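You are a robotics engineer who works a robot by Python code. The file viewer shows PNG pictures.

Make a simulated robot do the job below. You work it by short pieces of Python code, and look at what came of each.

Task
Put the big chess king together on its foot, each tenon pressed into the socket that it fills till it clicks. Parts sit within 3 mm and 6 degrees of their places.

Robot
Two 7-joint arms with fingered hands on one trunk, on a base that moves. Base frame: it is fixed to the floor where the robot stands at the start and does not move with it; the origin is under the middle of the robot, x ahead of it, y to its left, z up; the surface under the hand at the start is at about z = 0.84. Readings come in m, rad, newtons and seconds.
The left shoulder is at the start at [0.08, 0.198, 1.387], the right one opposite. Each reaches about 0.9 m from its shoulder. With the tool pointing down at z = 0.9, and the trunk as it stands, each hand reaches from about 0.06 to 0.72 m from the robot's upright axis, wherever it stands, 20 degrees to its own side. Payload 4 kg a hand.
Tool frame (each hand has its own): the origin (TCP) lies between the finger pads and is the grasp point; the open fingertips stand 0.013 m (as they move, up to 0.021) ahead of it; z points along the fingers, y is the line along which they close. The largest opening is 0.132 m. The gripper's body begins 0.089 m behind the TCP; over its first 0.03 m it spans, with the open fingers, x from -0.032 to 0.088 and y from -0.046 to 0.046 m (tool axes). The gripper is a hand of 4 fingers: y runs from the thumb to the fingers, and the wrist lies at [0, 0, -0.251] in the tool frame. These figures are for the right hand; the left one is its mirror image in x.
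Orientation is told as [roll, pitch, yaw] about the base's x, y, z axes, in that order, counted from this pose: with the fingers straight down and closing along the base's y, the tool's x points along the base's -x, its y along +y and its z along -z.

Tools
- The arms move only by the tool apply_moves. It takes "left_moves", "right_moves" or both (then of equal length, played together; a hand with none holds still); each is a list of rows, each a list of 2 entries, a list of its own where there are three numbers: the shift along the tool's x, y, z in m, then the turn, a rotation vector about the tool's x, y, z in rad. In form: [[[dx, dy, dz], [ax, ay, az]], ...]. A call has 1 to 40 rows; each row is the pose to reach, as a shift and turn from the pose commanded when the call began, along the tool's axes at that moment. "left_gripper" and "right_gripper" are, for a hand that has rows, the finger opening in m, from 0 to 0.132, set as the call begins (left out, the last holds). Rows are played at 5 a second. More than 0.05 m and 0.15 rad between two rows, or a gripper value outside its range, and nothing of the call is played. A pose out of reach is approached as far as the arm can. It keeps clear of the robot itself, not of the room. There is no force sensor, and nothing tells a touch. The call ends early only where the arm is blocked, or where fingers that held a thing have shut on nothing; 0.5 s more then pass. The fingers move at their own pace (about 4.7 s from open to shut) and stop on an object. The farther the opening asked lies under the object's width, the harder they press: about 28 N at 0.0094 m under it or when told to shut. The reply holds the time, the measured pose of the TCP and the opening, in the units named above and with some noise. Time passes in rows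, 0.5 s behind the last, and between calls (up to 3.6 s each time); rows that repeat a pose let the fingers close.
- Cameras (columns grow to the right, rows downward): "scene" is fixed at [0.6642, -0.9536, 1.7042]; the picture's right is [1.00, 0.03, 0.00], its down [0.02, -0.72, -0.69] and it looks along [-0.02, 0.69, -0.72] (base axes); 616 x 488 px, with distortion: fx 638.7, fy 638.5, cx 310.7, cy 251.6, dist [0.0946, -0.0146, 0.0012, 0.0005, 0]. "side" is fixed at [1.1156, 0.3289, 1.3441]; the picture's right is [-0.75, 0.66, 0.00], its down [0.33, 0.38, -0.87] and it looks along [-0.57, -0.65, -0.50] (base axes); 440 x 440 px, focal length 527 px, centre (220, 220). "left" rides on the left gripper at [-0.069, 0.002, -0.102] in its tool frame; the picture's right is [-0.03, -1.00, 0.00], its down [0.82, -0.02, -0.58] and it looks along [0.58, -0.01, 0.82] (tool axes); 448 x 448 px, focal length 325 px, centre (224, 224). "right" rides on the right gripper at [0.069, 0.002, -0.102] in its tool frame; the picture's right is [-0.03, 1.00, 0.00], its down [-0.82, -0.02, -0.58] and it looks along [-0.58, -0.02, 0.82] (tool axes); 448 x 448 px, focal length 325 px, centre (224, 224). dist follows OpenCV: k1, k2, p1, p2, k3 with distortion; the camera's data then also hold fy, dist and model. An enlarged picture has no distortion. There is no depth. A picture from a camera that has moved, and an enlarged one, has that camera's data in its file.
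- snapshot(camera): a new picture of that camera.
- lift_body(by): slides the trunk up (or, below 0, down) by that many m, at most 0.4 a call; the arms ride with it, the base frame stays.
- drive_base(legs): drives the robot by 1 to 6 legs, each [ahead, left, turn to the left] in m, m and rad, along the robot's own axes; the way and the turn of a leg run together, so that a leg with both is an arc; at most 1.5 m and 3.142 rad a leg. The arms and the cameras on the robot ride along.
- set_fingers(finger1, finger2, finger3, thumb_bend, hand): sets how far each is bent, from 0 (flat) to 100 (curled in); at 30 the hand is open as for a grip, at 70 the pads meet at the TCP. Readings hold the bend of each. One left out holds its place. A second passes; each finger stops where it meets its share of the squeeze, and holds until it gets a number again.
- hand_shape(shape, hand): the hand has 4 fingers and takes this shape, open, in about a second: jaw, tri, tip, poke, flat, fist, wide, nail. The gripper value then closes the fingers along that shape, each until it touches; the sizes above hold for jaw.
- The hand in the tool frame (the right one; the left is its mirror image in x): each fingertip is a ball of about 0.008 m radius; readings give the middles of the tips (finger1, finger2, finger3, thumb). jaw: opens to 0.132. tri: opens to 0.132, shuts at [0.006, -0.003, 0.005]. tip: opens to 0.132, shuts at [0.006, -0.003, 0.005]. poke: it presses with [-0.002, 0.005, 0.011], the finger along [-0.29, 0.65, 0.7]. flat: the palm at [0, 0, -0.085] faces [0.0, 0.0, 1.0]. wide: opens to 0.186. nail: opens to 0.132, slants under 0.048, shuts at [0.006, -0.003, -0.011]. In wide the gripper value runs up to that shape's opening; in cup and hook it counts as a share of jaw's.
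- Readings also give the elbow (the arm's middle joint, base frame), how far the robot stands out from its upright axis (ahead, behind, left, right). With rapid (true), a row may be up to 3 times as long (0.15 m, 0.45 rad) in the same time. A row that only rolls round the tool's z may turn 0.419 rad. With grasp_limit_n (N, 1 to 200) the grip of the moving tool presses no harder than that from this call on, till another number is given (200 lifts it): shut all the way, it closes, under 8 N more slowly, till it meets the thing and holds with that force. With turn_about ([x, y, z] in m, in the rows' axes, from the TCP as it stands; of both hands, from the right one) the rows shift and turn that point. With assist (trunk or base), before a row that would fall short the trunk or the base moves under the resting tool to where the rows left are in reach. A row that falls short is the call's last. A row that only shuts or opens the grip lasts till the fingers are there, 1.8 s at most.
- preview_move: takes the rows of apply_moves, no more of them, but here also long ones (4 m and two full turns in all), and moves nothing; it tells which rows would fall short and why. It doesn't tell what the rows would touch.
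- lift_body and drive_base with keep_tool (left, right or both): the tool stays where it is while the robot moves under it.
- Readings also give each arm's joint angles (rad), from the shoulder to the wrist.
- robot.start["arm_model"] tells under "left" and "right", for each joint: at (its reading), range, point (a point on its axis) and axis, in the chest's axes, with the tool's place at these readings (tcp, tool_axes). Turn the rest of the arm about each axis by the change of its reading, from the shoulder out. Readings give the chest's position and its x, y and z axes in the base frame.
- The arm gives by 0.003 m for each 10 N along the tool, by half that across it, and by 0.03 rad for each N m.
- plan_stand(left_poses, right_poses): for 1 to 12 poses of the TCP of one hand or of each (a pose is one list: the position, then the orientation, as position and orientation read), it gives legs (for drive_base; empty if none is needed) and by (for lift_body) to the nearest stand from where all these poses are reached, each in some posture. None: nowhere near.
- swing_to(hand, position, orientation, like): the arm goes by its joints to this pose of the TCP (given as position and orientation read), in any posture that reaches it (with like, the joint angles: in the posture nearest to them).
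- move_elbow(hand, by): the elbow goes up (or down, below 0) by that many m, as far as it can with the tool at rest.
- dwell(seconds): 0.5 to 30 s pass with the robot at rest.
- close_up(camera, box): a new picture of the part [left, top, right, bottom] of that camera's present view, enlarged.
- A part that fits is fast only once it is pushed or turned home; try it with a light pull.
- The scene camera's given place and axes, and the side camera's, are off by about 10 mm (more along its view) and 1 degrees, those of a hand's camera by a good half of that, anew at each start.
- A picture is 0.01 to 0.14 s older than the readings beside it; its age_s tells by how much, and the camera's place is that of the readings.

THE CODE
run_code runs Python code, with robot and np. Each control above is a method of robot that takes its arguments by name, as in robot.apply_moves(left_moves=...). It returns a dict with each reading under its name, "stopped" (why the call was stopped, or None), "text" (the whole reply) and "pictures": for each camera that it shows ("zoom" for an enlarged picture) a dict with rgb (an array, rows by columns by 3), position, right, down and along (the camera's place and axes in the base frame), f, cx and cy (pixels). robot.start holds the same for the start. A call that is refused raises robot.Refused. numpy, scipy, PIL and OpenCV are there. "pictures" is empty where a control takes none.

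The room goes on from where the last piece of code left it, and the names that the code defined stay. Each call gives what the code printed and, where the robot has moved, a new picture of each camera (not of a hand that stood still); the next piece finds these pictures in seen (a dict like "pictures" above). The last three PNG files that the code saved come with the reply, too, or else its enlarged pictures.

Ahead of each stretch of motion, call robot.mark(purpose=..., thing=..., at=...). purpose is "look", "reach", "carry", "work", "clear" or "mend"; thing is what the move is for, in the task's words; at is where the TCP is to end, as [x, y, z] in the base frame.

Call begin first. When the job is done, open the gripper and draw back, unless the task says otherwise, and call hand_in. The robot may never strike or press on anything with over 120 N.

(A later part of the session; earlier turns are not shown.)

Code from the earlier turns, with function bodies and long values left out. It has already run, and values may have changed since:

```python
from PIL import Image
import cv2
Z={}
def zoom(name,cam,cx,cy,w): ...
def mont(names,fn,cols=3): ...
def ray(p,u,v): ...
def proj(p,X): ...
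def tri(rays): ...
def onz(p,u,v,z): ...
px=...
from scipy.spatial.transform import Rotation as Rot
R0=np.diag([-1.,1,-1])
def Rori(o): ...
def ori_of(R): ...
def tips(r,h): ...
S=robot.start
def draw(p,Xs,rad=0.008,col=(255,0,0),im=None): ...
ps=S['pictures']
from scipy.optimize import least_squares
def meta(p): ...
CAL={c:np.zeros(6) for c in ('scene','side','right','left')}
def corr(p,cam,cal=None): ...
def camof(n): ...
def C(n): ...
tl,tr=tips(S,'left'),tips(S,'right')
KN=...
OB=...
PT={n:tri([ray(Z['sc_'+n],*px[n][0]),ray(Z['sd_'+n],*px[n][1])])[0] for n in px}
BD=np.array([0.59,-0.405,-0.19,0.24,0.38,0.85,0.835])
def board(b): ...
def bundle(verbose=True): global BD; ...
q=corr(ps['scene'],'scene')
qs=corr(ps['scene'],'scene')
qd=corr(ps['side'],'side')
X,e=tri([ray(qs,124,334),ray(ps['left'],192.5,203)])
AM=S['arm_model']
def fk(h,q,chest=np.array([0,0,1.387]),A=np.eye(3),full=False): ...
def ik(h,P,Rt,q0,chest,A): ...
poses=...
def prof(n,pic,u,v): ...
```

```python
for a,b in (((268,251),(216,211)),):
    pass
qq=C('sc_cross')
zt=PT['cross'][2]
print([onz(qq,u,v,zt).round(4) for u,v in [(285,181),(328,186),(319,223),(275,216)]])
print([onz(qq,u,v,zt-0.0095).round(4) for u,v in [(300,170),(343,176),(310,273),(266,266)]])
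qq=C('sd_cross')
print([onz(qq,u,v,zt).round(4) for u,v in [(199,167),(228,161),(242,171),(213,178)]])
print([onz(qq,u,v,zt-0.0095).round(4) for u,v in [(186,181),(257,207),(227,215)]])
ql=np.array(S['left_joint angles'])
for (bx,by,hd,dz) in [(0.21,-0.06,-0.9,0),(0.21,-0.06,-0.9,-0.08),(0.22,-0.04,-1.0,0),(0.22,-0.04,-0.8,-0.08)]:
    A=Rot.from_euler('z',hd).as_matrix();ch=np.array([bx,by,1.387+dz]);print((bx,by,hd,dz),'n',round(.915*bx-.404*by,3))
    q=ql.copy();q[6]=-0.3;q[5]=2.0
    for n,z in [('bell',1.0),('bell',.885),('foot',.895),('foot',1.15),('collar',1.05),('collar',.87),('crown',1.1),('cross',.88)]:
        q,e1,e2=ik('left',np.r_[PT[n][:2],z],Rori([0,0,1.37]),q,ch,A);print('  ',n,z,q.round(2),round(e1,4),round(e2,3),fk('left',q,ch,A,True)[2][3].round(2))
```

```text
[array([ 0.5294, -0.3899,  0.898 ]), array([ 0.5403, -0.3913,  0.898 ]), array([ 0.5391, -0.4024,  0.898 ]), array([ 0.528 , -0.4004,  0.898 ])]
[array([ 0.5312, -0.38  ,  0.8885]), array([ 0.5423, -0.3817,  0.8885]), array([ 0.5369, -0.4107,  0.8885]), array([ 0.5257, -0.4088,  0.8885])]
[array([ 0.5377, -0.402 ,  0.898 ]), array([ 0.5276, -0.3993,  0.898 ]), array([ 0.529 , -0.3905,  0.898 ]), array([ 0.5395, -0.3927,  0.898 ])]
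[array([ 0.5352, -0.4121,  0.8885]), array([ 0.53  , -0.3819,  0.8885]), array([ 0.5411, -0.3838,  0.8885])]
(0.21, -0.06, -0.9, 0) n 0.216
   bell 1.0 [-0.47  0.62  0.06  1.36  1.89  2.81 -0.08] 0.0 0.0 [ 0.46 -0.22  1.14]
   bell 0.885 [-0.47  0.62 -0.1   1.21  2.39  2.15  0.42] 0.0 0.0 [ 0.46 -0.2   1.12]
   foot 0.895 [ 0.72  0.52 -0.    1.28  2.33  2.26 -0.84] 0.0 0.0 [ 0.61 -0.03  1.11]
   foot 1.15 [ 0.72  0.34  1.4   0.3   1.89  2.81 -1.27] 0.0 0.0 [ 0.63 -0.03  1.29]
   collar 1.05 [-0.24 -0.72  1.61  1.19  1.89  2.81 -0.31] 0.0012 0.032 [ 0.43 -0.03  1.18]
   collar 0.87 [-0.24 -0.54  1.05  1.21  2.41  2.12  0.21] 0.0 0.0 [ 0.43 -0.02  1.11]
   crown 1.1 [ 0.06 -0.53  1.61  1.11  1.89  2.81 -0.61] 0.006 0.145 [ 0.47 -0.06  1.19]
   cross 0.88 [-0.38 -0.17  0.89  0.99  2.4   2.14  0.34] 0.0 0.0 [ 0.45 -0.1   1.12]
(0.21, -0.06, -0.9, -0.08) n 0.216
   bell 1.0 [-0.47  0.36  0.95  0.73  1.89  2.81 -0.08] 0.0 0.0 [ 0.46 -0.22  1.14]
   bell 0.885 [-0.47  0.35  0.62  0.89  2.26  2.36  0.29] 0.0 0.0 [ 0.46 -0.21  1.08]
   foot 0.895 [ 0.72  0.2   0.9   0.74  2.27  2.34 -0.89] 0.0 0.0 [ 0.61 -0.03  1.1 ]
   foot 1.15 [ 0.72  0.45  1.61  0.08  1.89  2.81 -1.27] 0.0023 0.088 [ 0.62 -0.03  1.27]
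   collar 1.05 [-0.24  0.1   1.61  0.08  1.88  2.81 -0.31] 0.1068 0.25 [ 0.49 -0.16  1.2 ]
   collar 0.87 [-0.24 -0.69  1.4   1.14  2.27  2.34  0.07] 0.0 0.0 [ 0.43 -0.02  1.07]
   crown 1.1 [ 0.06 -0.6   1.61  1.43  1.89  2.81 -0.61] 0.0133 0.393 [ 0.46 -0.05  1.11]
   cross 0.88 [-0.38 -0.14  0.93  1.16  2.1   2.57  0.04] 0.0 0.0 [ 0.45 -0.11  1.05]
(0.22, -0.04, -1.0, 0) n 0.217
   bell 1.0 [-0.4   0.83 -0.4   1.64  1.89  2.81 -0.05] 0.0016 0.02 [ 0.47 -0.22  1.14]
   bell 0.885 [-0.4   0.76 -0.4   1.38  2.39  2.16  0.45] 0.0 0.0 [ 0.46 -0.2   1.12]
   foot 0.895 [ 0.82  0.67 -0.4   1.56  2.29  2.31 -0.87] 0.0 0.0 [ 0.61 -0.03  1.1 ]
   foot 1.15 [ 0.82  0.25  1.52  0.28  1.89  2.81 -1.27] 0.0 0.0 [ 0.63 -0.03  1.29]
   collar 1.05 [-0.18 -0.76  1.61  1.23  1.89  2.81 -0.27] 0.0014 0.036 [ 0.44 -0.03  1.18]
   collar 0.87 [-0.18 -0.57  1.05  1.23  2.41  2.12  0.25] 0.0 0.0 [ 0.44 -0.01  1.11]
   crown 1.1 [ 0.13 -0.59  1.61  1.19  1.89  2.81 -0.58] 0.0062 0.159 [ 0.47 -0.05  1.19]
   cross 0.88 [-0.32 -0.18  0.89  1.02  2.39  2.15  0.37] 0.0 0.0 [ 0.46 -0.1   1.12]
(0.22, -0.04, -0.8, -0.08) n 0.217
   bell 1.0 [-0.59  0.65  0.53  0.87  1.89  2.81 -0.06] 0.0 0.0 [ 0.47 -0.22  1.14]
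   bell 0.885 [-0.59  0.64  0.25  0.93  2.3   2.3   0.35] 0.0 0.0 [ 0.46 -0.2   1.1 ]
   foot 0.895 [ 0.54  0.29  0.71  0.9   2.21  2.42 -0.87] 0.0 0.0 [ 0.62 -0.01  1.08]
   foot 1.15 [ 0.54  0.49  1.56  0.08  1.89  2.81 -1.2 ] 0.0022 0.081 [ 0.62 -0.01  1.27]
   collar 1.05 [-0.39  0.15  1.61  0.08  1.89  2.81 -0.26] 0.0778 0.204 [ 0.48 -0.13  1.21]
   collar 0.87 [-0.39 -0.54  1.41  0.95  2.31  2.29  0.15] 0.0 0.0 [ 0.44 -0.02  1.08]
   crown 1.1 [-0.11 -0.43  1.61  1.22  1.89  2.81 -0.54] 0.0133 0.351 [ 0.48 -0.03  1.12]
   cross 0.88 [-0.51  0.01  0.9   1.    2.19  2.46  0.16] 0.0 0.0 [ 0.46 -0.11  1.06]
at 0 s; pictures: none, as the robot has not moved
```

```python
robot.mark(purpose='reach',thing='bell-shaped lowest part of the chess king',at=[0.64,-0.49,1.054])
r=robot.drive_base(legs=[[0.19,0.03,-0.85]])
print(r['text'])
```

```text
time_s: 3.1
left_position: [0.6398, -0.4833, 1.0541]
left_orientation: [0.002, 0.002, -0.842]
left_grip_width: 0.1319
left_shape: jaw
left_bend: [30.0, 30.0, 30.0, 30.0]
left_fingertips: [[-0.0176, 0.073, 0.0052], [0.0181, 0.0742, 0.0053], [0.0181, -0.0741, 0.0045], [-0.0182, -0.074, 0.0049]]
left_joint angles: [-0.25, 0.981, -0.22, 1.295, 1.866, 2.84, -2.597]
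left_elbow: [0.5068, -0.2239, 1.2]
right_position: [-0.099, -0.8312, 0.9843]
right_orientation: [0.004, 0.003, -0.841]
right_grip_width: 0.132
right_shape: jaw
right_bend: [30.0, 30.0, 30.0, 30.0]
right_fingertips: [[0.0177, 0.0734, 0.0051], [-0.0182, 0.0742, 0.0054], [-0.0183, -0.0739, 0.0054], [0.0176, -0.0741, 0.0051]]
right_joint angles: [1.03, 1.018, 0.087, 0.531, 2.478, 2.004, -0.122]
right_elbow: [-0.0104, -0.5322, 1.2569]
trunk travel left (down, up): [-0.796, 0.044]
robot x, y, heading: [0.1754, -0.0471, -0.837]
stands out: [0.729, 0.275, 0.277, 0.811]
chest position: [0.1771, -0.0538, 1.3871]
chest axes: [[0.6665, -0.7455, -0.0036], [0.7455, 0.6665, 0.0025], [0.0005, -0.0043, 1.0]]
at 3 s; pictures: scene, right, left, side
```

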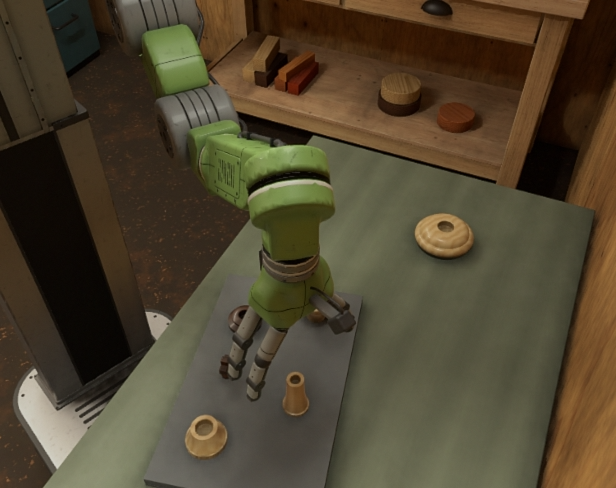

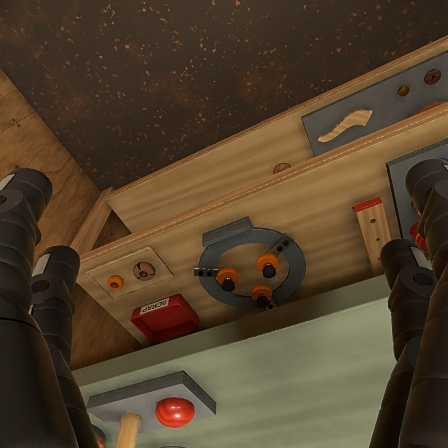

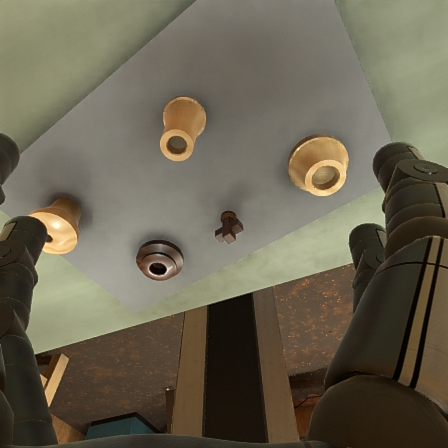

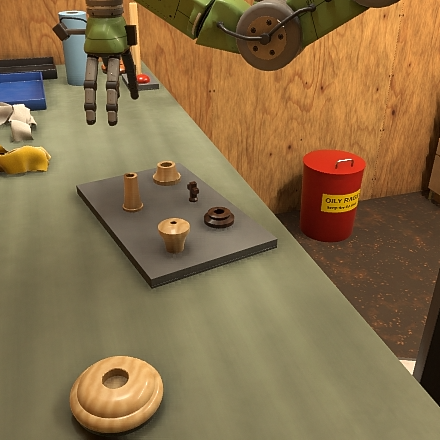

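```python
r1=r
SZ={'scene':(616,488),'side':(440,440),'left':(448,448),'right':(448,448)}
def zoom(name,cam,cx,cy,w):
    W,H=SZ[cam];h=w*H/W
    cx=min(max(cx,w/2+.01),W-w/2-.01);cy=min(max(cy,h/2+.01),H-h/2-.01)
    p=robot.close_up(camera=cam,box=[cx-w/2,cy-h/2,cx+w/2,cy+h/2])['pictures']['zoom'];Z[name]=p;return p
def zat(name,X,w=None):
    cam=camof(name)
    base=ps[cam] if cam in('scene','side') else robot.snapshot(camera=cam)['pictures'][cam]
    u=proj(corr(base,cam),X)[0]
    return zoom(name,cam,u[0],u[1],w or SZ[cam][0]/5.95)
for n in ('bell','shaft','collar','cross'): zat('l_1'+n,PT[n])
t1=tips(r1,'left')
zat('sc_t1',t1[2:].mean(0));zat('sd_t1',t1.mean(0))
mont([draw(C('l_1'+n),PT[n],0.0005) for n in ('bell','shaft','collar','cross')],'a.png',4)
mont([draw(C('sc_t1'),t1),draw(C('sd_t1'),t1),'sc_t1','sd_t1'],'b.png',2)
print([proj(C('l_1'+n),PT[n]).round(1) for n in ('bell','shaft','collar','cross')])
print(proj(C('sc_t1'),t1).round(1),proj(C('sd_t1'),t1).round(1))
print(robot.snapshot(camera='left')['text'])
for i in range(4): print(meta(robot.snapshot(camera='left')['pictures']['left']))
```

```text
[array([[224.3, 224.1]]), array([[224., 224.]]), array([[224. , 223.9]]), array([[223.8, 223.8]])]
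[[ 911.3  -93.7]
 [ 802.5 -195.4]
 [ 252.6  185.2]
 [ 364.5  305.6]] [[ 85.5 297.8]
 [208.6 305. ]
 [339.2 150.7]
 [228.4 147.7]]
taken
{'position': array([ 0.6857, -0.5343,  1.1551]), 'right': array([-0.7289, -0.6846, -0.0021]), 'down': array([-0.5588,  0.5933,  0.5795]), 'along': array([-0.3955,  0.4235, -0.815 ]), 'f': 325.0, 'cx': 224.0, 'cy': 224.0, 'age_s': 0.03}
{'position': array([ 0.6857, -0.5343,  1.1551]), 'right': array([-0.7289, -0.6846, -0.0021]), 'down': array([-0.5588,  0.5933,  0.5795]), 'along': array([-0.3955,  0.4235, -0.815 ]), 'f': 325.0, 'cx': 224.0, 'cy': 224.0, 'age_s': 0.03}
{'position': array([ 0.6857, -0.5343,  1.1551]), 'right': array([-0.7289, -0.6846, -0.0021]), 'down': array([-0.5588,  0.5933,  0.5795]), 'along': array([-0.3955,  0.4235, -0.815 ]), 'f': 325.0, 'cx': 224.0, 'cy': 224.0, 'age_s': 0.03}
{'position': array([ 0.6857, -0.5343,  1.1551]), 'right': array([-0.7289, -0.6846, -0.0021]), 'down': array([-0.5588,  0.5933,  0.5795]), 'along': array([-0.3955,  0.4235, -0.815 ]), 'f': 325.0, 'cx': 224.0, 'cy': 224.0, 'age_s': 0.03}
at 3 s; pictures: a.png, b.png
```

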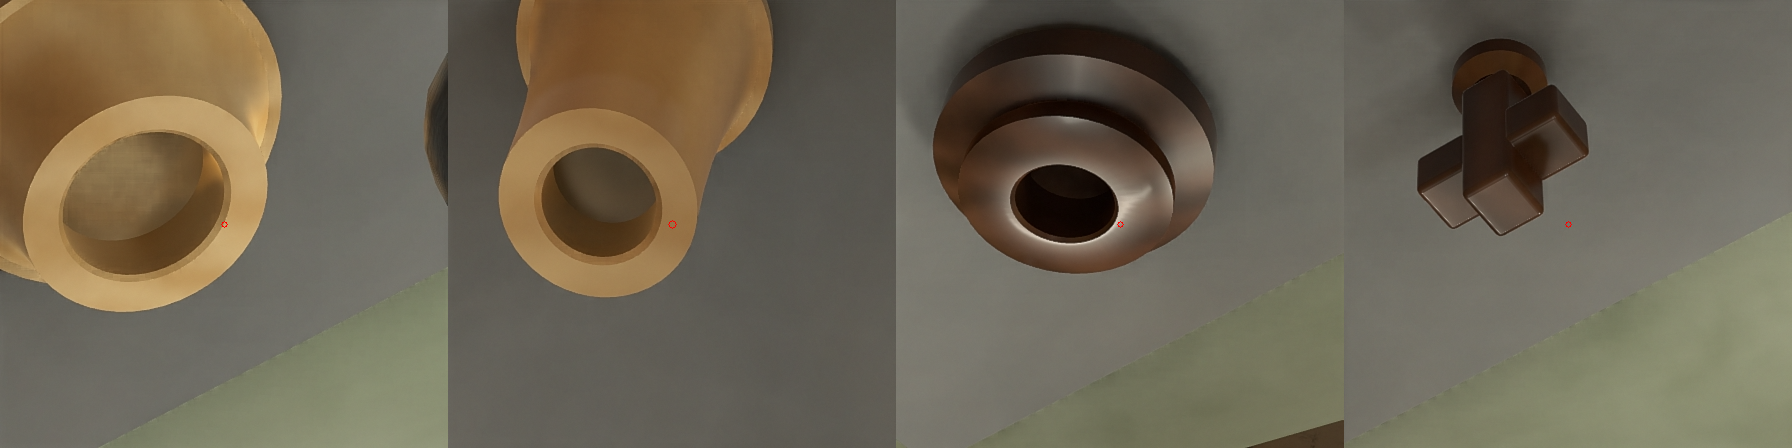

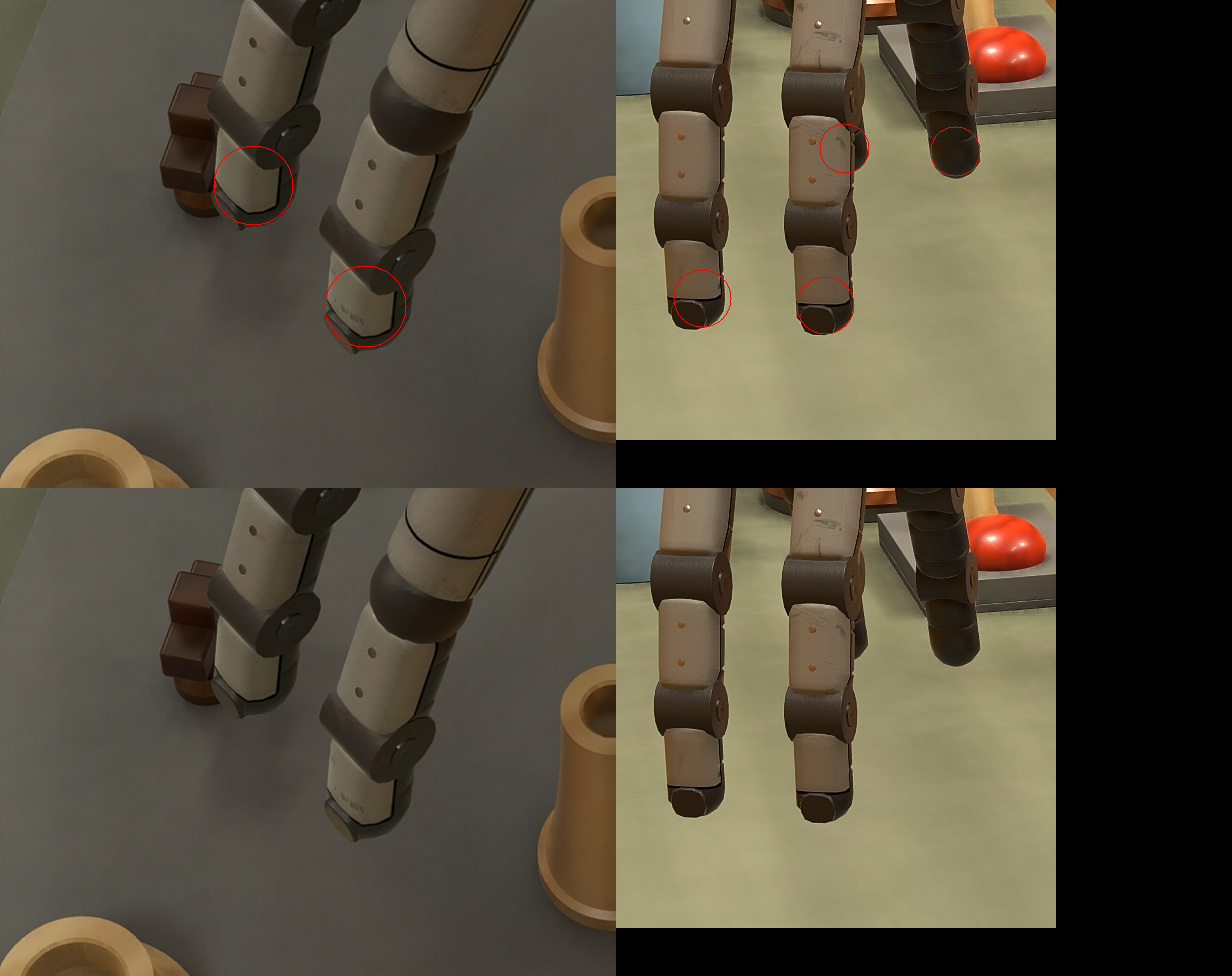

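```python
OB+=[('l_1bell','bell',(146,204),.0005),('l_1shaft','shaft',(150,202),.0005),('l_1collar','collar',(168,203),.0005),('l_1cross','cross',(160,204),.0005)]
KN+=[('sc_t1',t1[2],(256,187),.0007),('sc_t1',t1[3],(369,308),.0007),('sd_t1',t1[0],(81,299),.0007),('sd_t1',t1[1],(209,305),.0007),('sd_t1',t1[2],(339,153),.0007)]
bundle()
YAW=1.40
CMD=[np.array(r1['left_position']),Rori(r1['left_orientation'])]
def rows_of(poses):
    P0,Rc=CMD
    return [[(Rc.T@(np.array(P)-P0)).tolist(),Rot.from_matrix(Rc.T@R).as_rotvec().tolist()] for P,R in poses]
LOG=[]
def play(poses,grip=None,quiet=False,**kw):
    global last
    a=dict(left_moves=rows_of(poses),**kw)
    if grip is not None:a['left_gripper']=grip
    r=robot.apply_moves(**a);last=r
    CMD[0]=np.array(poses[-1][0],float);CMD[1]=poses[-1][1]
    LOG.append((CMD[0].copy(),{k:v for k,v in r.items() if k!='pictures'}))
    print('t',r['time_s'],'stopped',r['stopped'],'pos',r['left_position'],'err mm',((np.array(r['left_position'])-CMD[0])*1000).round(1),'ori',r['left_orientation'],'grip',r['left_grip_width'])
    if not quiet: print('  tips',r['left_fingertips'],'q',r['left_joint angles'],'chest',r['chest position'])
    if r['stopped']:print(r['text'])
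    return r
def line(P,R=None,n=None,v=0.035,w=0.13,start=None,ease=True):
    P0,Rc=start or CMD;P=np.array(P,float);R=Rc if R is None else R
    rv=Rot.from_matrix(Rc.T@R).as_rotvec()
    n=n or max(1,int(np.ceil(max(np.linalg.norm(P-P0)/v,np.linalg.norm(rv)/w))))
    wt=np.ones(n)
    if ease and n>=3: wt=np.r_[.5,np.ones(n-1),.5]
    s=np.cumsum(wt)/wt.sum()
    return [(P0+(P-P0)*k,Rc@Rot.from_rotvec(rv*k).as_matrix()) for k in s]
RD=Rori([0,0,YAW])
goal=np.r_[PT['bell'][:2],0.935]
L=line(goal,RD,w=0.145)
n=len(L);P0=CMD[0]
L=[(np.r_[P0[:2]+(goal-P0)[:2]*np.sin(np.pi/2*(i+1)/n),P0[2]+(goal[2]-P0[2])*((i+1)/n)**1.5],R) for i,(P,R) in enumerate(L)]
pv=robot.preview_move(left_moves=rows_of(L));print(pv['text'])
```

```text
cost 14.034417546913227 61
scene [-0.0008 -0.0016  0.0125  0.0081  0.0149  0.01  ]
side [-0.0063 -0.0002  0.0058  0.0072  0.0135 -0.0026]
right [ 0.0019 -0.0021 -0.      0.0024  0.0021 -0.0014]
left [ 0.0076  0.0033 -0.0028 -0.0018  0.0086 -0.0002]
foot [ 0.9088 -0.0834  0.8789] [0.0008 0.0009 0.001 ]
bell [ 0.517  -0.5036  0.8958] [0.0006 0.0007 0.0006]
shaft [ 0.6403 -0.4477  0.9278] [0.0005 0.0006 0.0005]
collar [ 0.5541 -0.2976  0.8828] [0.0006 0.0006 0.0006]
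crown [ 0.6695 -0.2806  0.9105] [0.0005 0.0006 0.0006]
cross [ 0.5342 -0.3954  0.8984] [0.0006 0.0006 0.0006]
[ 0.5946 -0.3974 -0.203   0.2392  0.3782  0.8592  0.841 ] [0.0006 0.0007 0.0013 0.0006 0.0008 0.0006 0.0007]
every row is in reach
left fingertips at the last pose, as now bent (base frame): [[0.446, -0.471, 0.932], [0.44, -0.506, 0.932], [0.586, -0.531, 0.932], [0.592, -0.496, 0.932]]
at 3 s; pictures: scene, side
```

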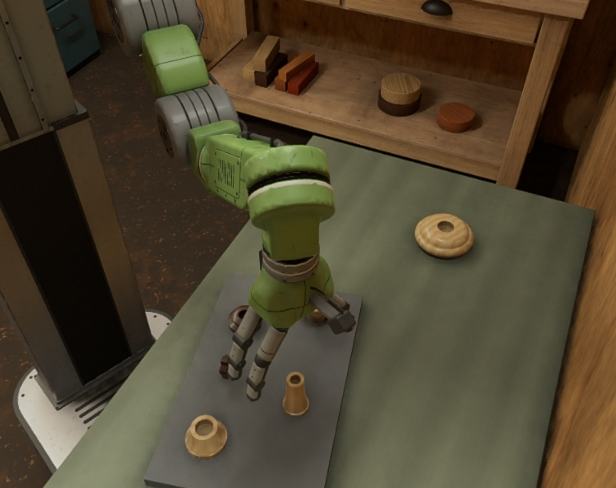

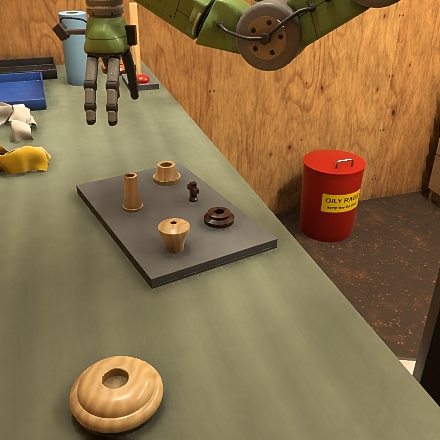

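```python
robot.mark(purpose='reach',thing='bell-shaped lowest part of the chess king',at=[*PT['bell'][:2],0.888])
r2=play(L,grip=0.06)
t2=tips(r2,'left')
zat('l_2bell',PT['bell'],130);zat('l_2cross',PT['cross']);zat('sc_t2',t2.mean(0)-[0,0,0.01]);zat('sd_t2',t2.mean(0)-[0,0,0.01])
mont([draw(C('l_2bell'),PT['bell'],.0005),draw(C('l_2cross'),PT['cross'],.0005)],'a.png',2)
mont([draw(C('sc_t2'),t2),draw(C('sd_t2'),t2),'sc_t2','sd_t2'],'b.png',2)
print(proj(C('l_2bell'),PT['bell']),proj(C('sc_t2'),t2).round(1),proj(C('sd_t2'),t2).round(1))
```

```text
t 7.0 stopped None pos [0.5159, -0.5026, 0.936] err mm [-1.1  1.   1. ] ori [-0.003, 0.004, 1.401] grip 0.0597
  tips [[-0.0178, 0.0384, 0.0065], [0.0179, 0.0384, 0.0052], [0.0181, -0.0382, 0.0062], [-0.0179, -0.0379, 0.0057]] q [-0.469, 0.78, -0.225, 1.281, 2.293, 2.311, 0.293] chest [0.1765, -0.0518, 1.3871]
[[224.11918951 223.90050044]] [[164.5 128.1]
 [112.2 263.5]
 [447.1 322.4]
 [488.5 178.3]] [[341.  190.4]
 [291.6 154.1]
 [ 95.  198.3]
 [142.2 232.1]]
at 7 s; pictures: scene, left, side, a.png, b.png
```

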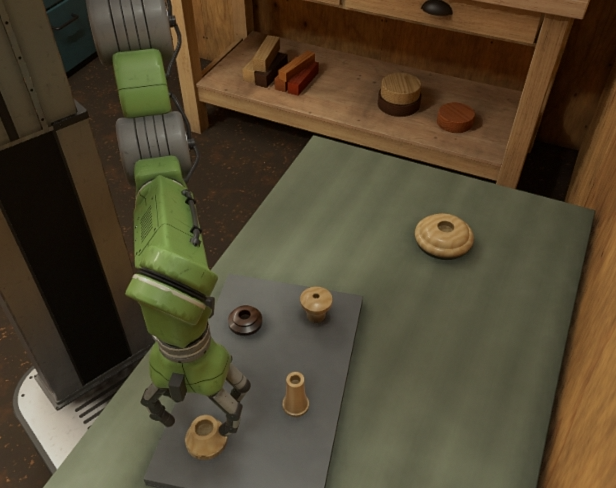

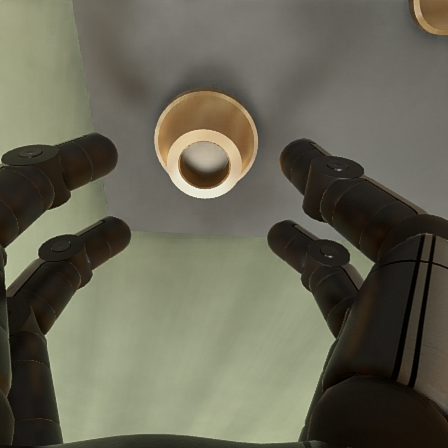

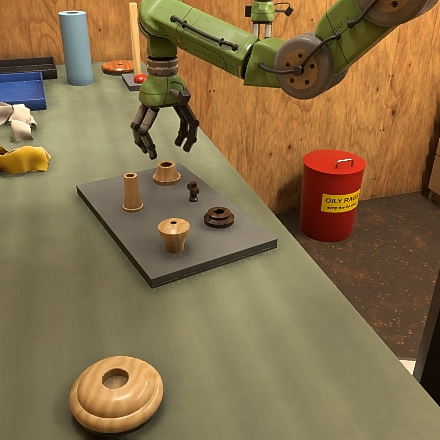

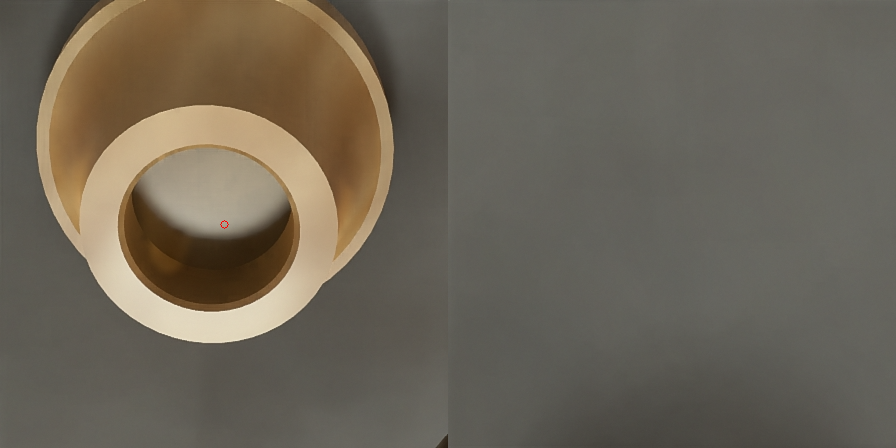

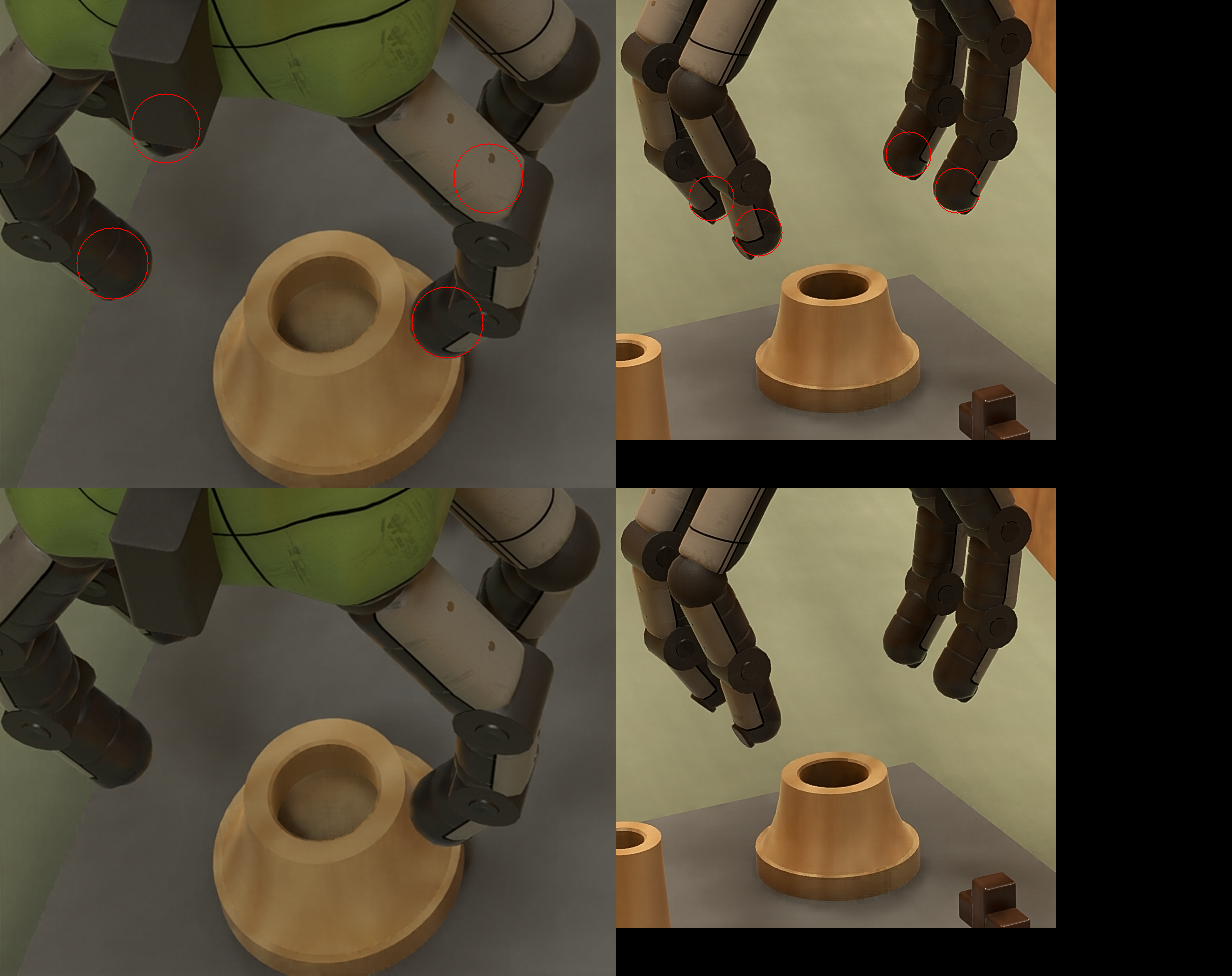

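```python
for i in range(4): zat('l_2t%d'%i,t2[i],90)
mont([draw(C('l_2t%d'%i),t2[i]) for i in range(4)],'a.png',4)
from scipy.ndimage import map_coordinates,gaussian_filter
def edges(p,pts,nrm,rng=12,sign=0,sig=1.0):
    im=gaussian_filter(p['rgb'].astype(float),(sig,sig,0))
    s=np.arange(-rng,rng+.01,.25);out=[];st=[]
    for u,n in zip(pts,nrm):
        xy=u[None]+s[:,None]*n[None]
        if xy.min()<1 or xy[:,0].max()>im.shape[1]-2 or xy[:,1].max()>im.shape[0]-2: out.append(u);st.append(0);continue
        v=np.stack([map_coordinates(im[...,c],[xy[:,1],xy[:,0]],order=1) for c in range(3)],1)
        g=gaussian_filter(np.gradient(v,.25,axis=0),(2,0))
        m=np.linalg.norm(g,axis=1) if sign==0 else sign*g.sum(1)/1.73
        k=np.argmax(m);out.append(xy[k]);st.append(m[k] if 0<k<len(s)-1 else 0)
    return np.array(out),np.array(st)
def rays(q,uv):
    d=((uv[:,0:1]-q['cx'])/q['f'])*q['right']+((uv[:,1:2]-q['cy'])/q['f'])*q['down']+q['along']
    return d/np.linalg.norm(d,axis=1)[:,None]
ims=[];TIPUV=[]
for i in range(4):
    q=C('l_2t%d'%i);c=proj(q,t2[i])[0];rr=0.008*q['f']/((t2[i]-q['position'])@q['along'])
    a=np.radians(np.linspace(-80,50,30) if i<2 else np.linspace(130,260,30))
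    nrm=np.stack([np.cos(a),np.sin(a)],1)
    e,st=edges(q,c+rr*nrm,nrm,45,1)
    d=rays(q,e[st>2]);D=np.linalg.norm(t2[i]-q['position'])
    def f(x): return (np.arccos(d@rays(q,x[None,:2])[0])-np.arcsin(x[2]/1000/D))*q['f']
    s=least_squares(f,np.r_[c,8],loss='soft_l1');print(i,c.round(1),s.x.round(2),np.abs(s.fun).mean());TIPUV.append(s.x[:2])
    im=q['rgb'].copy()
    for u in e:cv2.circle(im,tuple(int(round(k)) for k in u),1,(0,255,0),-1)
    ims.append(im)
mont(ims,'b.png',4)
p=Z['l_2t0'];Rm=Rori(r2['left_orientation']);print(Rm.T@(p['position']-r2['left_position']),Rm.T@p['right'],Rm.T@p['along'])
p=Z['l_1bell'];Rm=Rori(r1['left_orientation']);print(Rm.T@(p['position']-r1['left_position']),Rm.T@p['right'],Rm.T@p['along'])
```

```text
0 [224.  223.9] [215.09 230.71   7.68] 0.5680466223267345
1 [223.9 224.2] [220.6  229.23   7.62] 0.4382573362487418
2 [224.2 223.9] [194.95 233.41   8.06] 1.0918120686633515
3 [224.1 224.2] [203.39 229.72   8.09] 1.0368752605818432
[-0.06779564  0.00195367 -0.10107831] [-0.02489499 -0.99976971  0.00149972] [ 0.57652194 -0.01324795  0.81695604]
[-0.06841079  0.00047801 -0.10113627] [-2.52725586e-02 -9.99668983e-01  5.01224828e-05] [ 0.57768192 -0.01462679  0.81612937]
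at 7 s; pictures: a.png, b.png
```

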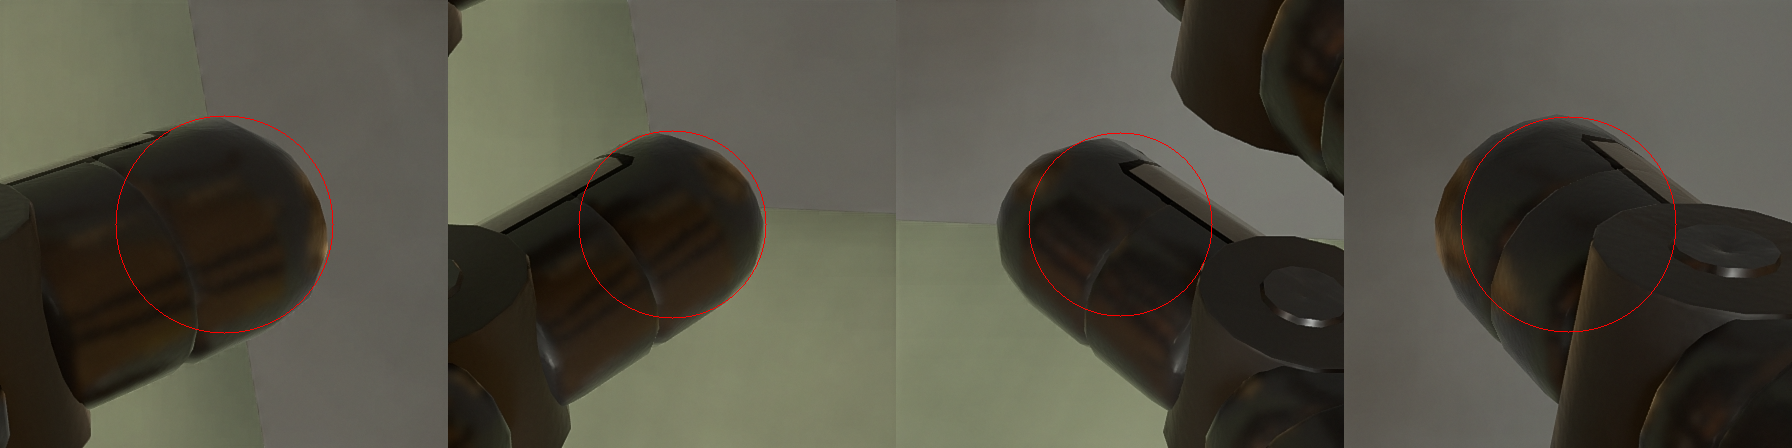

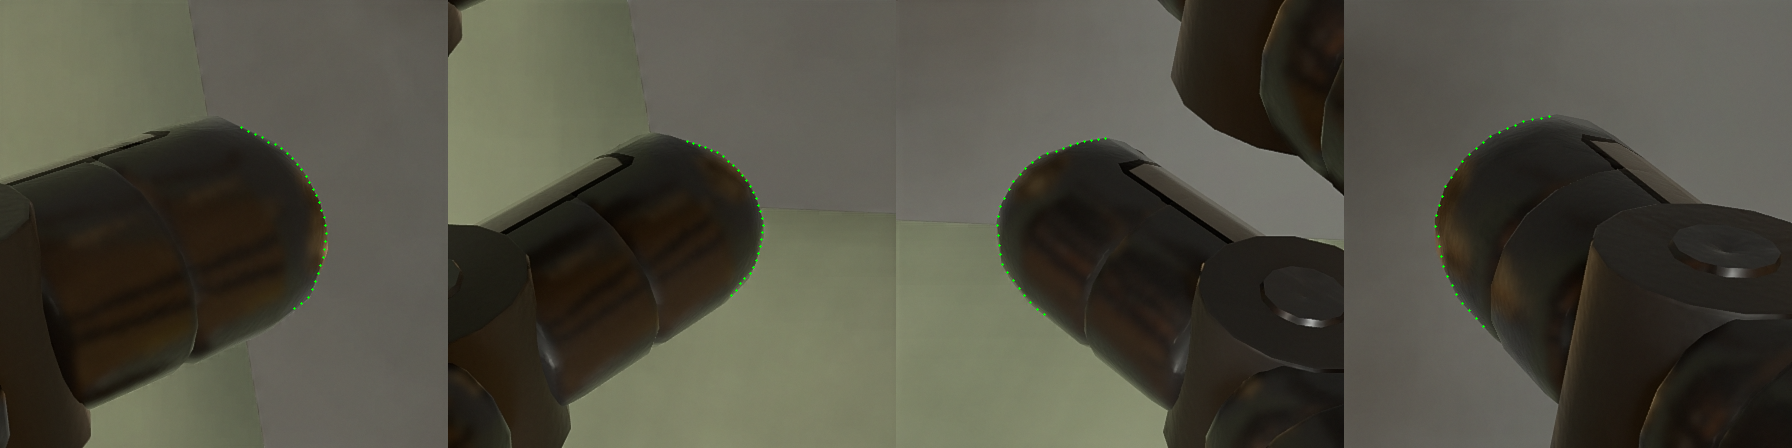

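```python
KN+=[('l_2t%d'%i,t2[i],tuple(TIPUV[i]),.0007) for i in range(4)]
KN+=[('sc_t2',t2[1],(116,264),.0007),('sc_t2',t2[2],(446,323),.0007),('sd_t2',t2[0],(340,189),.0007),('sd_t2',t2[1],(290,154),.0007),('sd_t2',t2[3],(141,231),.0007)]
OB+=[('l_2bell','bell',(209,230),.0005)]
bundle()
g=np.r_[PT['bell'][:2]+[0.0004,-0.0004],0.8905]
play(line(g,v=0.015),grip=0.046)
r3=play([tuple(CMD)],grip=0.015)
```

```text
cost 19.495793853614753 81
scene [ 0.0006 -0.0027  0.0111  0.0068  0.0135  0.0112]
side [-0.0068 -0.0002  0.0052  0.0072  0.0142 -0.0028]
right [ 0.0017 -0.0024  0.0004  0.0028  0.0018 -0.0014]
left [ 0.0094  0.0028 -0.0039 -0.0033  0.0047 -0.0007]
foot [ 0.9088 -0.0837  0.8783] [0.0007 0.0008 0.0008]
bell [ 0.5163 -0.504   0.8954] [0.0003 0.0004 0.0005]
shaft [ 0.64   -0.4481  0.9275] [0.0003 0.0004 0.0005]
collar [ 0.5538 -0.2976  0.8826] [0.0004 0.0005 0.0005]
crown [ 0.6692 -0.2807  0.9103] [0.0005 0.0005 0.0005]
cross [ 0.5337 -0.3956  0.8982] [0.0004 0.0004 0.0005]
[ 0.5941 -0.3977 -0.2034  0.2396  0.3785  0.8588  0.8406] [0.0004 0.0004 0.0012 0.0005 0.0006 0.0004 0.0005]
t 9.1 stopped None pos [0.516, -0.5009, 0.8917] err mm [-0.7  3.5  1.2] ori [-0.003, 0.003, 1.402] grip 0.0471
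  tips [[-0.0179, 0.0312, 0.0055], [0.0178, 0.0317, 0.0058], [0.018, -0.0315, 0.0056], [-0.0183, -0.0311, 0.0044]] q [-0.468, 0.78, -0.253, 1.175, 2.426, 2.098, 0.424] chest [0.1764, -0.0518, 1.3871]
t 10.4 stopped None pos [0.5165, -0.5034, 0.8925] err mm [-0.2  1.   2. ] ori [-0.002, 0.003, 1.401] grip 0.0247
  tips [[-0.0183, 0.016, 0.0043], [0.0179, 0.0186, 0.0042], [0.018, -0.0189, 0.0038], [-0.0193, -0.0123, 0.0018]] q [-0.468, 0.78, -0.253, 1.176, 2.429, 2.096, 0.424] chest [0.1763, -0.052, 1.3871]
at 10 s; pictures: scene, left, side
```

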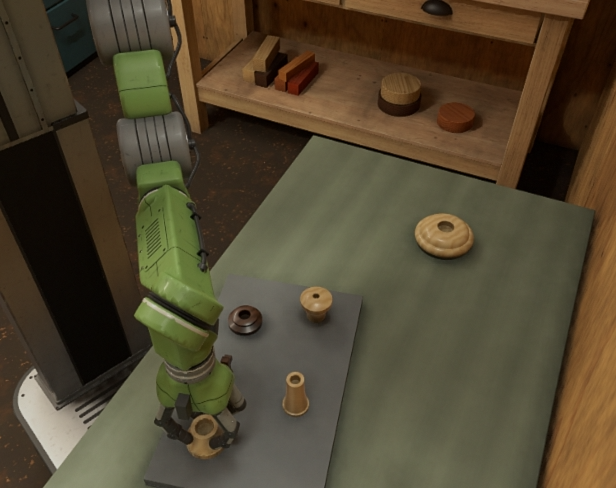

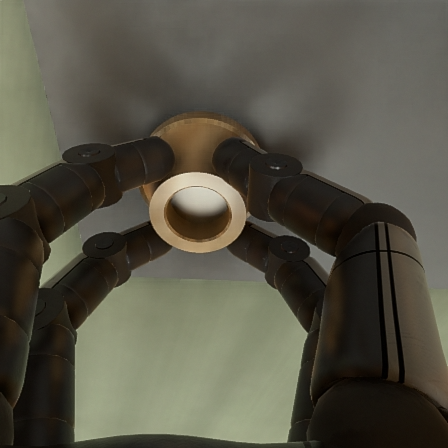

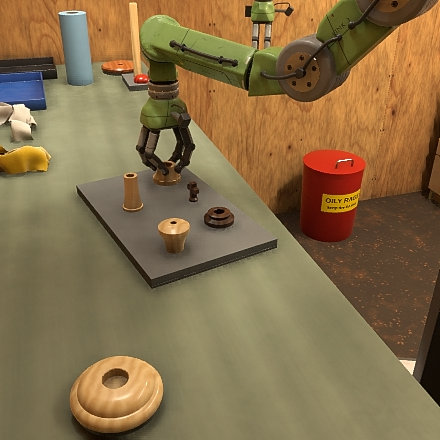

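```python
MOD={
'bell':dict(c=[[.029,0.],[.029,.009],[.0185,.0366],[.0133,.0366]],prof=[(0,.029),(.009,.029),(.0091,.027),(.02,.0224),(.028,.02),(.0366,.0185)]),
'shaft':dict(c=[[.0193,0.],[.0193,.0055],[.0125,.0687],[.0072,.0677]],prof=[(0,.0193),(.0055,.0193),(.0056,.017),(.042,.0137),(.0687,.0125)]),
'collar':dict(c=[[.028,.004],[.028,.0115],[.0209,.0216],[.0104,.0238]],prof=[(0,.018),(.004,.028),(.0115,.028),(.016,.019),(.018,.0209),(.0216,.0209),(.0238,.015)]),
'crown':dict(c=[[.0152,0.],[.026,.037],[.026,.045],[.0055,.0515]],prof=[(0,.0152),(.0105,.0164),(.022,.0198),(.037,.026),(.045,.026),(.0515,.008)]),
'foot':dict(c=[[.016,0.]],prof=[(-.03,.05),(-.001,.03)]),
}
def circ_pts(name,k,P,R,q,N=90,c=None):
    r,h=(c or MOD[name]['c'])[k];a=np.linspace(0,2*np.pi,N,endpoint=False)
    L=np.stack([r*np.cos(a),r*np.sin(a),h+0*a],1)
    cam=R.T@(q['position']-P);d=cam-L;d/=np.linalg.norm(d,axis=1)[:,None]
    ph,pr=np.array(MOD[name]['prof']).T;vis=np.ones(N,bool)
    for t in np.arange(.002,.09,.001):
        Y=L+t*d;rr=np.interp(Y[:,2],ph,pr,left=0,right=0)
        vis&=~(np.hypot(Y[:,0],Y[:,1])<rr-.0002)
    return a[vis]
def cxyz(r,h,a,P,R): return P+np.stack([r*np.cos(a),r*np.sin(a),h+0*a],1)@R.T
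def fit(name,qs_,P,tilt=(0,0),free='xyzab',dims=False,rngs=(10,5,3),ks=None,masks=None,minst=1.5,prior=None):
    c=[list(k) for k in MOD[name]['c']];x=np.r_[P,tilt];fi=[i for i,k in enumerate('xyzab') if k in free]
    RR=lambda x:Rot.from_rotvec([-x[4],x[3],0]).as_matrix()
    for rng in rngs:
        E=[]
        for j,q in enumerate(qs_):
            for k in (ks[j] if ks else range(len(c))):
                a=circ_pts(name,k,x[:3],RR(x),q,c=c)
                if len(a)==0:continue
                u=proj(q,cxyz(*c[k],a,x[:3],RR(x)));t=proj(q,cxyz(*c[k],a+.001,x[:3],RR(x)))-u
                nr=np.stack([t[:,1],-t[:,0]],1);nr/=np.linalg.norm(nr,axis=1)[:,None]
                e,st=edges(q,u,nr,rng);ok=st>minst
                if masks and masks[j] is not None: ok&=masks[j](q,e)
                if ok.sum():E.append((j,k,a[ok],e[ok],nr[ok]))
        def un(y):
            z=x.copy();z[fi]=y[:len(fi)]
            return z,(y[len(fi):].reshape(-1,2).tolist() if dims else c)
        def f(y):
            z,cc=un(y);R=RR(z)
            o=[((proj(qs_[j],cxyz(*cc[k],a,z[:3],R))-e)*nr).sum(1) for j,k,a,e,nr in E]
            if dims:o.append((np.array(cc)-MOD[name]['c']).ravel()*500)
            return np.concatenate(o)
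        y=np.r_[x[fi],np.ravel(c)] if dims else x[fi]
        s=least_squares(f,y,loss='cauchy',f_scale=max(1,rng/5),x_scale=.001);x,c=un(s.x)
    ims=[]
    for j,q in enumerate(qs_):
        im=q['rgb'].copy()
        for k in range(len(c)):
            for u in proj(q,cxyz(*c[k],circ_pts(name,k,x[:3],RR(x),q,c=c,N=120),x[:3],RR(x))).reshape(-1,2):
                if 0<=u[0]<im.shape[1]-1 and 0<=u[1]<im.shape[0]-1: im[int(round(u[1])),int(round(u[0]))]=(0,255,255)
        ims.append(im)
    return x,c,ims,float(np.median(np.abs(s.fun)))
allim=[];HOME={}
for n in ('bell','shaft','collar','crown'):
    pics=[C('sc_'+n),C('sd_'+n)]
    # per-camera offset first, then the sizes
    P=np.r_[PT[n][:2],BD[5]]
    x,c,ims,m=fit(n,pics,P,free='xy',dims=True,rngs=(5,3,3))
    print(n,x.round(4),np.round(c,4).tolist(),m);allim+=ims;HOME[n]=x[:3];MOD[n]['c2']=c
x,c,ims,m=fit('foot',[C('sc_foot'),C('sd_foot')],PT['foot'],free='xy',dims=True,rngs=(4,3));print(x.round(4),c,m)
mont(allim+ims,'a.png',4)
zat('l_3',PT['bell']-[0,0,.012],170);zat('sc_3',PT['bell']-[0,0,.01]);zat('sd_3',PT['bell']-[0,0,.01])
mont(['l_3','sc_3','sd_3'],'b.png')
for r_ in (r3,):
    p=Z['l_3'];Rm=Rori(r_['left_orientation']);print(Rm.T@(p['position']-r_['left_position']),Rm.T@p['right'],Rm.T@p['along'])
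```

```text
bell [ 0.5162 -0.5039  0.8588  0.      0.    ] [[0.0288, 0.0009], [0.029, 0.01], [0.0185, 0.0371], [0.0123, 0.0363]] 0.47440476286684075
shaft [ 0.6401 -0.448   0.8588  0.      0.    ] [[0.0194, 0.0008], [0.0195, 0.0059], [0.0125, 0.0689], [0.0072, 0.0681]] 0.2587279405824581
collar [ 0.5537 -0.2977  0.8588  0.      0.    ] [[0.0278, 0.0038], [0.0279, 0.012], [0.021, 0.0219], [0.0097, 0.0232]] 0.2592758990054922
crown [ 0.6694 -0.2809  0.8588  0.      0.    ] [[0.0149, 0.0007], [0.0259, 0.0368], [0.026, 0.0448], [0.0052, 0.051]] 0.23945759617452783
[ 0.909  -0.0837  0.8783  0.      0.    ] [[0.015262347791700808, -0.0003945770639590045]] 0.18872245876467236
[-0.06848775  0.00215607 -0.10111043] [-0.02497994 -0.999654    0.00112437] [ 0.57683048 -0.01347106  0.81676274]
at 10 s; pictures: b.png
```

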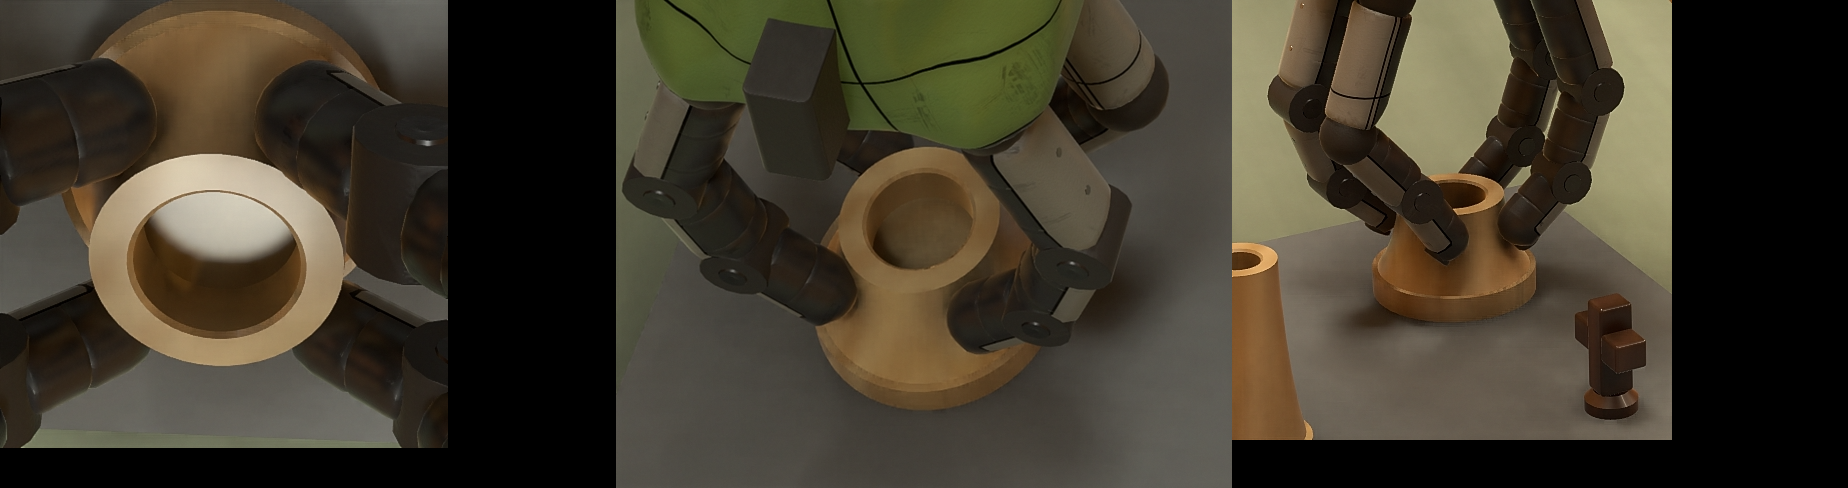

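```python
for n in ('bell','shaft','collar','crown'): MOD[n]['c']=MOD[n]['c2']
FOOT=np.array([0.909,-0.0837,0.8783])
q3=[C('l_3'),C('sc_3'),C('sd_3')]
x,c,ims,m=fit('bell',q3[1:],HOME['bell']+[0.001,0,0.002],tilt=(-.1,0),rngs=(12,8,5,3));print(x.round(4),m)
x2,c,ims2,m=fit('bell',q3[:1],x[:3],tilt=x[3:],rngs=(12,8,5,3));print(x2.round(4),m)
mont(ims2+ims,'a.png')
print(HOME['bell'],tips(r3,'left'),r3['left_bend'])
```

```text
[ 5.166e-01 -5.032e-01  8.591e-01 -7.000e-03 -5.000e-04] 0.5377232082496797
[ 0.5158 -0.5045  0.8579 -0.0046 -0.0011] 0.2499313613301153
[ 0.51624383 -0.50392037  0.85880529] [[ 0.50382875 -0.48267381  0.88811313]
 [ 0.49514889 -0.5179134   0.88831653]
 [ 0.53209209 -0.52434722  0.88879182]
 [ 0.53188707 -0.48646196  0.89066671]] [66.0, 64.0, 64.0, 64.0]
at 10 s; pictures: a.png
```

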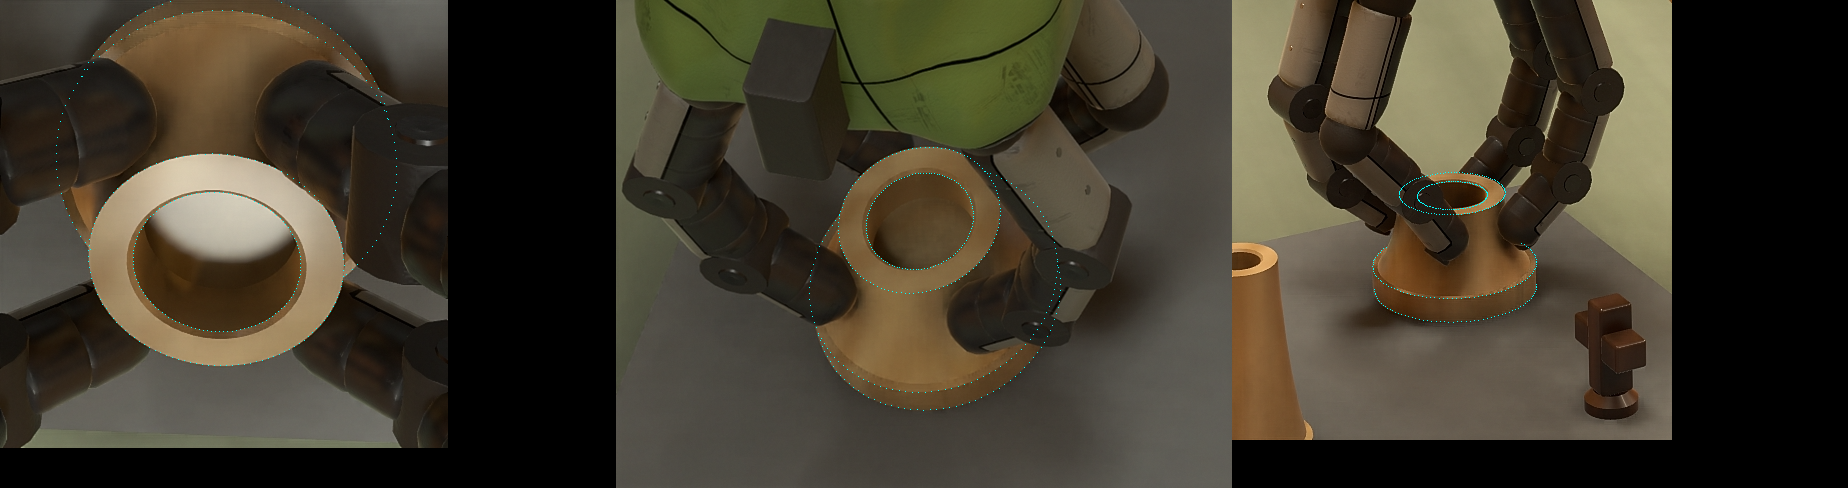

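```python
robot.mark(purpose='carry',thing='bell-shaped lowest part of the chess king',at=[*FOOT[:2],0.925])
P0=CMD[0].copy()
r4=play([(P0+[0,0,d],RD) for d in (.004,.011,.02,.035,.052,.062)])
def views(tag,X,wl=170):
    zat('l_'+tag,X,wl);zat('sc_'+tag,X);zat('sd_'+tag,X);return [C(k+tag) for k in('l_','sc_','sd_')]
Pb=HOME['bell']+[0,0,.061]
q4=views('4',Pb+[0,0,.015],190)
x,c,ims,m=fit('bell',q4[1:],Pb,rngs=(12,8,5,3));print(x.round(4).tolist(),m)
x2,c,ims2,m=fit('bell',q4[:1],x[:3],tilt=x[3:],rngs=(12,8,5,3));print(x2.round(4).tolist(),m)
mont(ims2+ims,'a.png')
```

```text
t 12.0 stopped None pos [0.514, -0.5014, 0.953] err mm [-2.7  3.   0.5] ori [-0.003, 0.004, 1.402] grip 0.0239
  tips [[-0.0183, 0.016, 0.0043], [0.0179, 0.0186, 0.0042], [0.018, -0.0189, 0.0038], [-0.0204, -0.0129, 0.0019]] q [-0.471, 0.763, -0.18, 1.307, 2.225, 2.41, 0.225] chest [0.1764, -0.0517, 1.3871]
[0.5156, -0.5022, 0.9207, -0.009, -0.0063] 0.4899873066983515
[0.5141, -0.5018, 0.919, -0.007, -0.0085] 0.24457234828700714
at 12 s; pictures: scene, left, side, a.png
```

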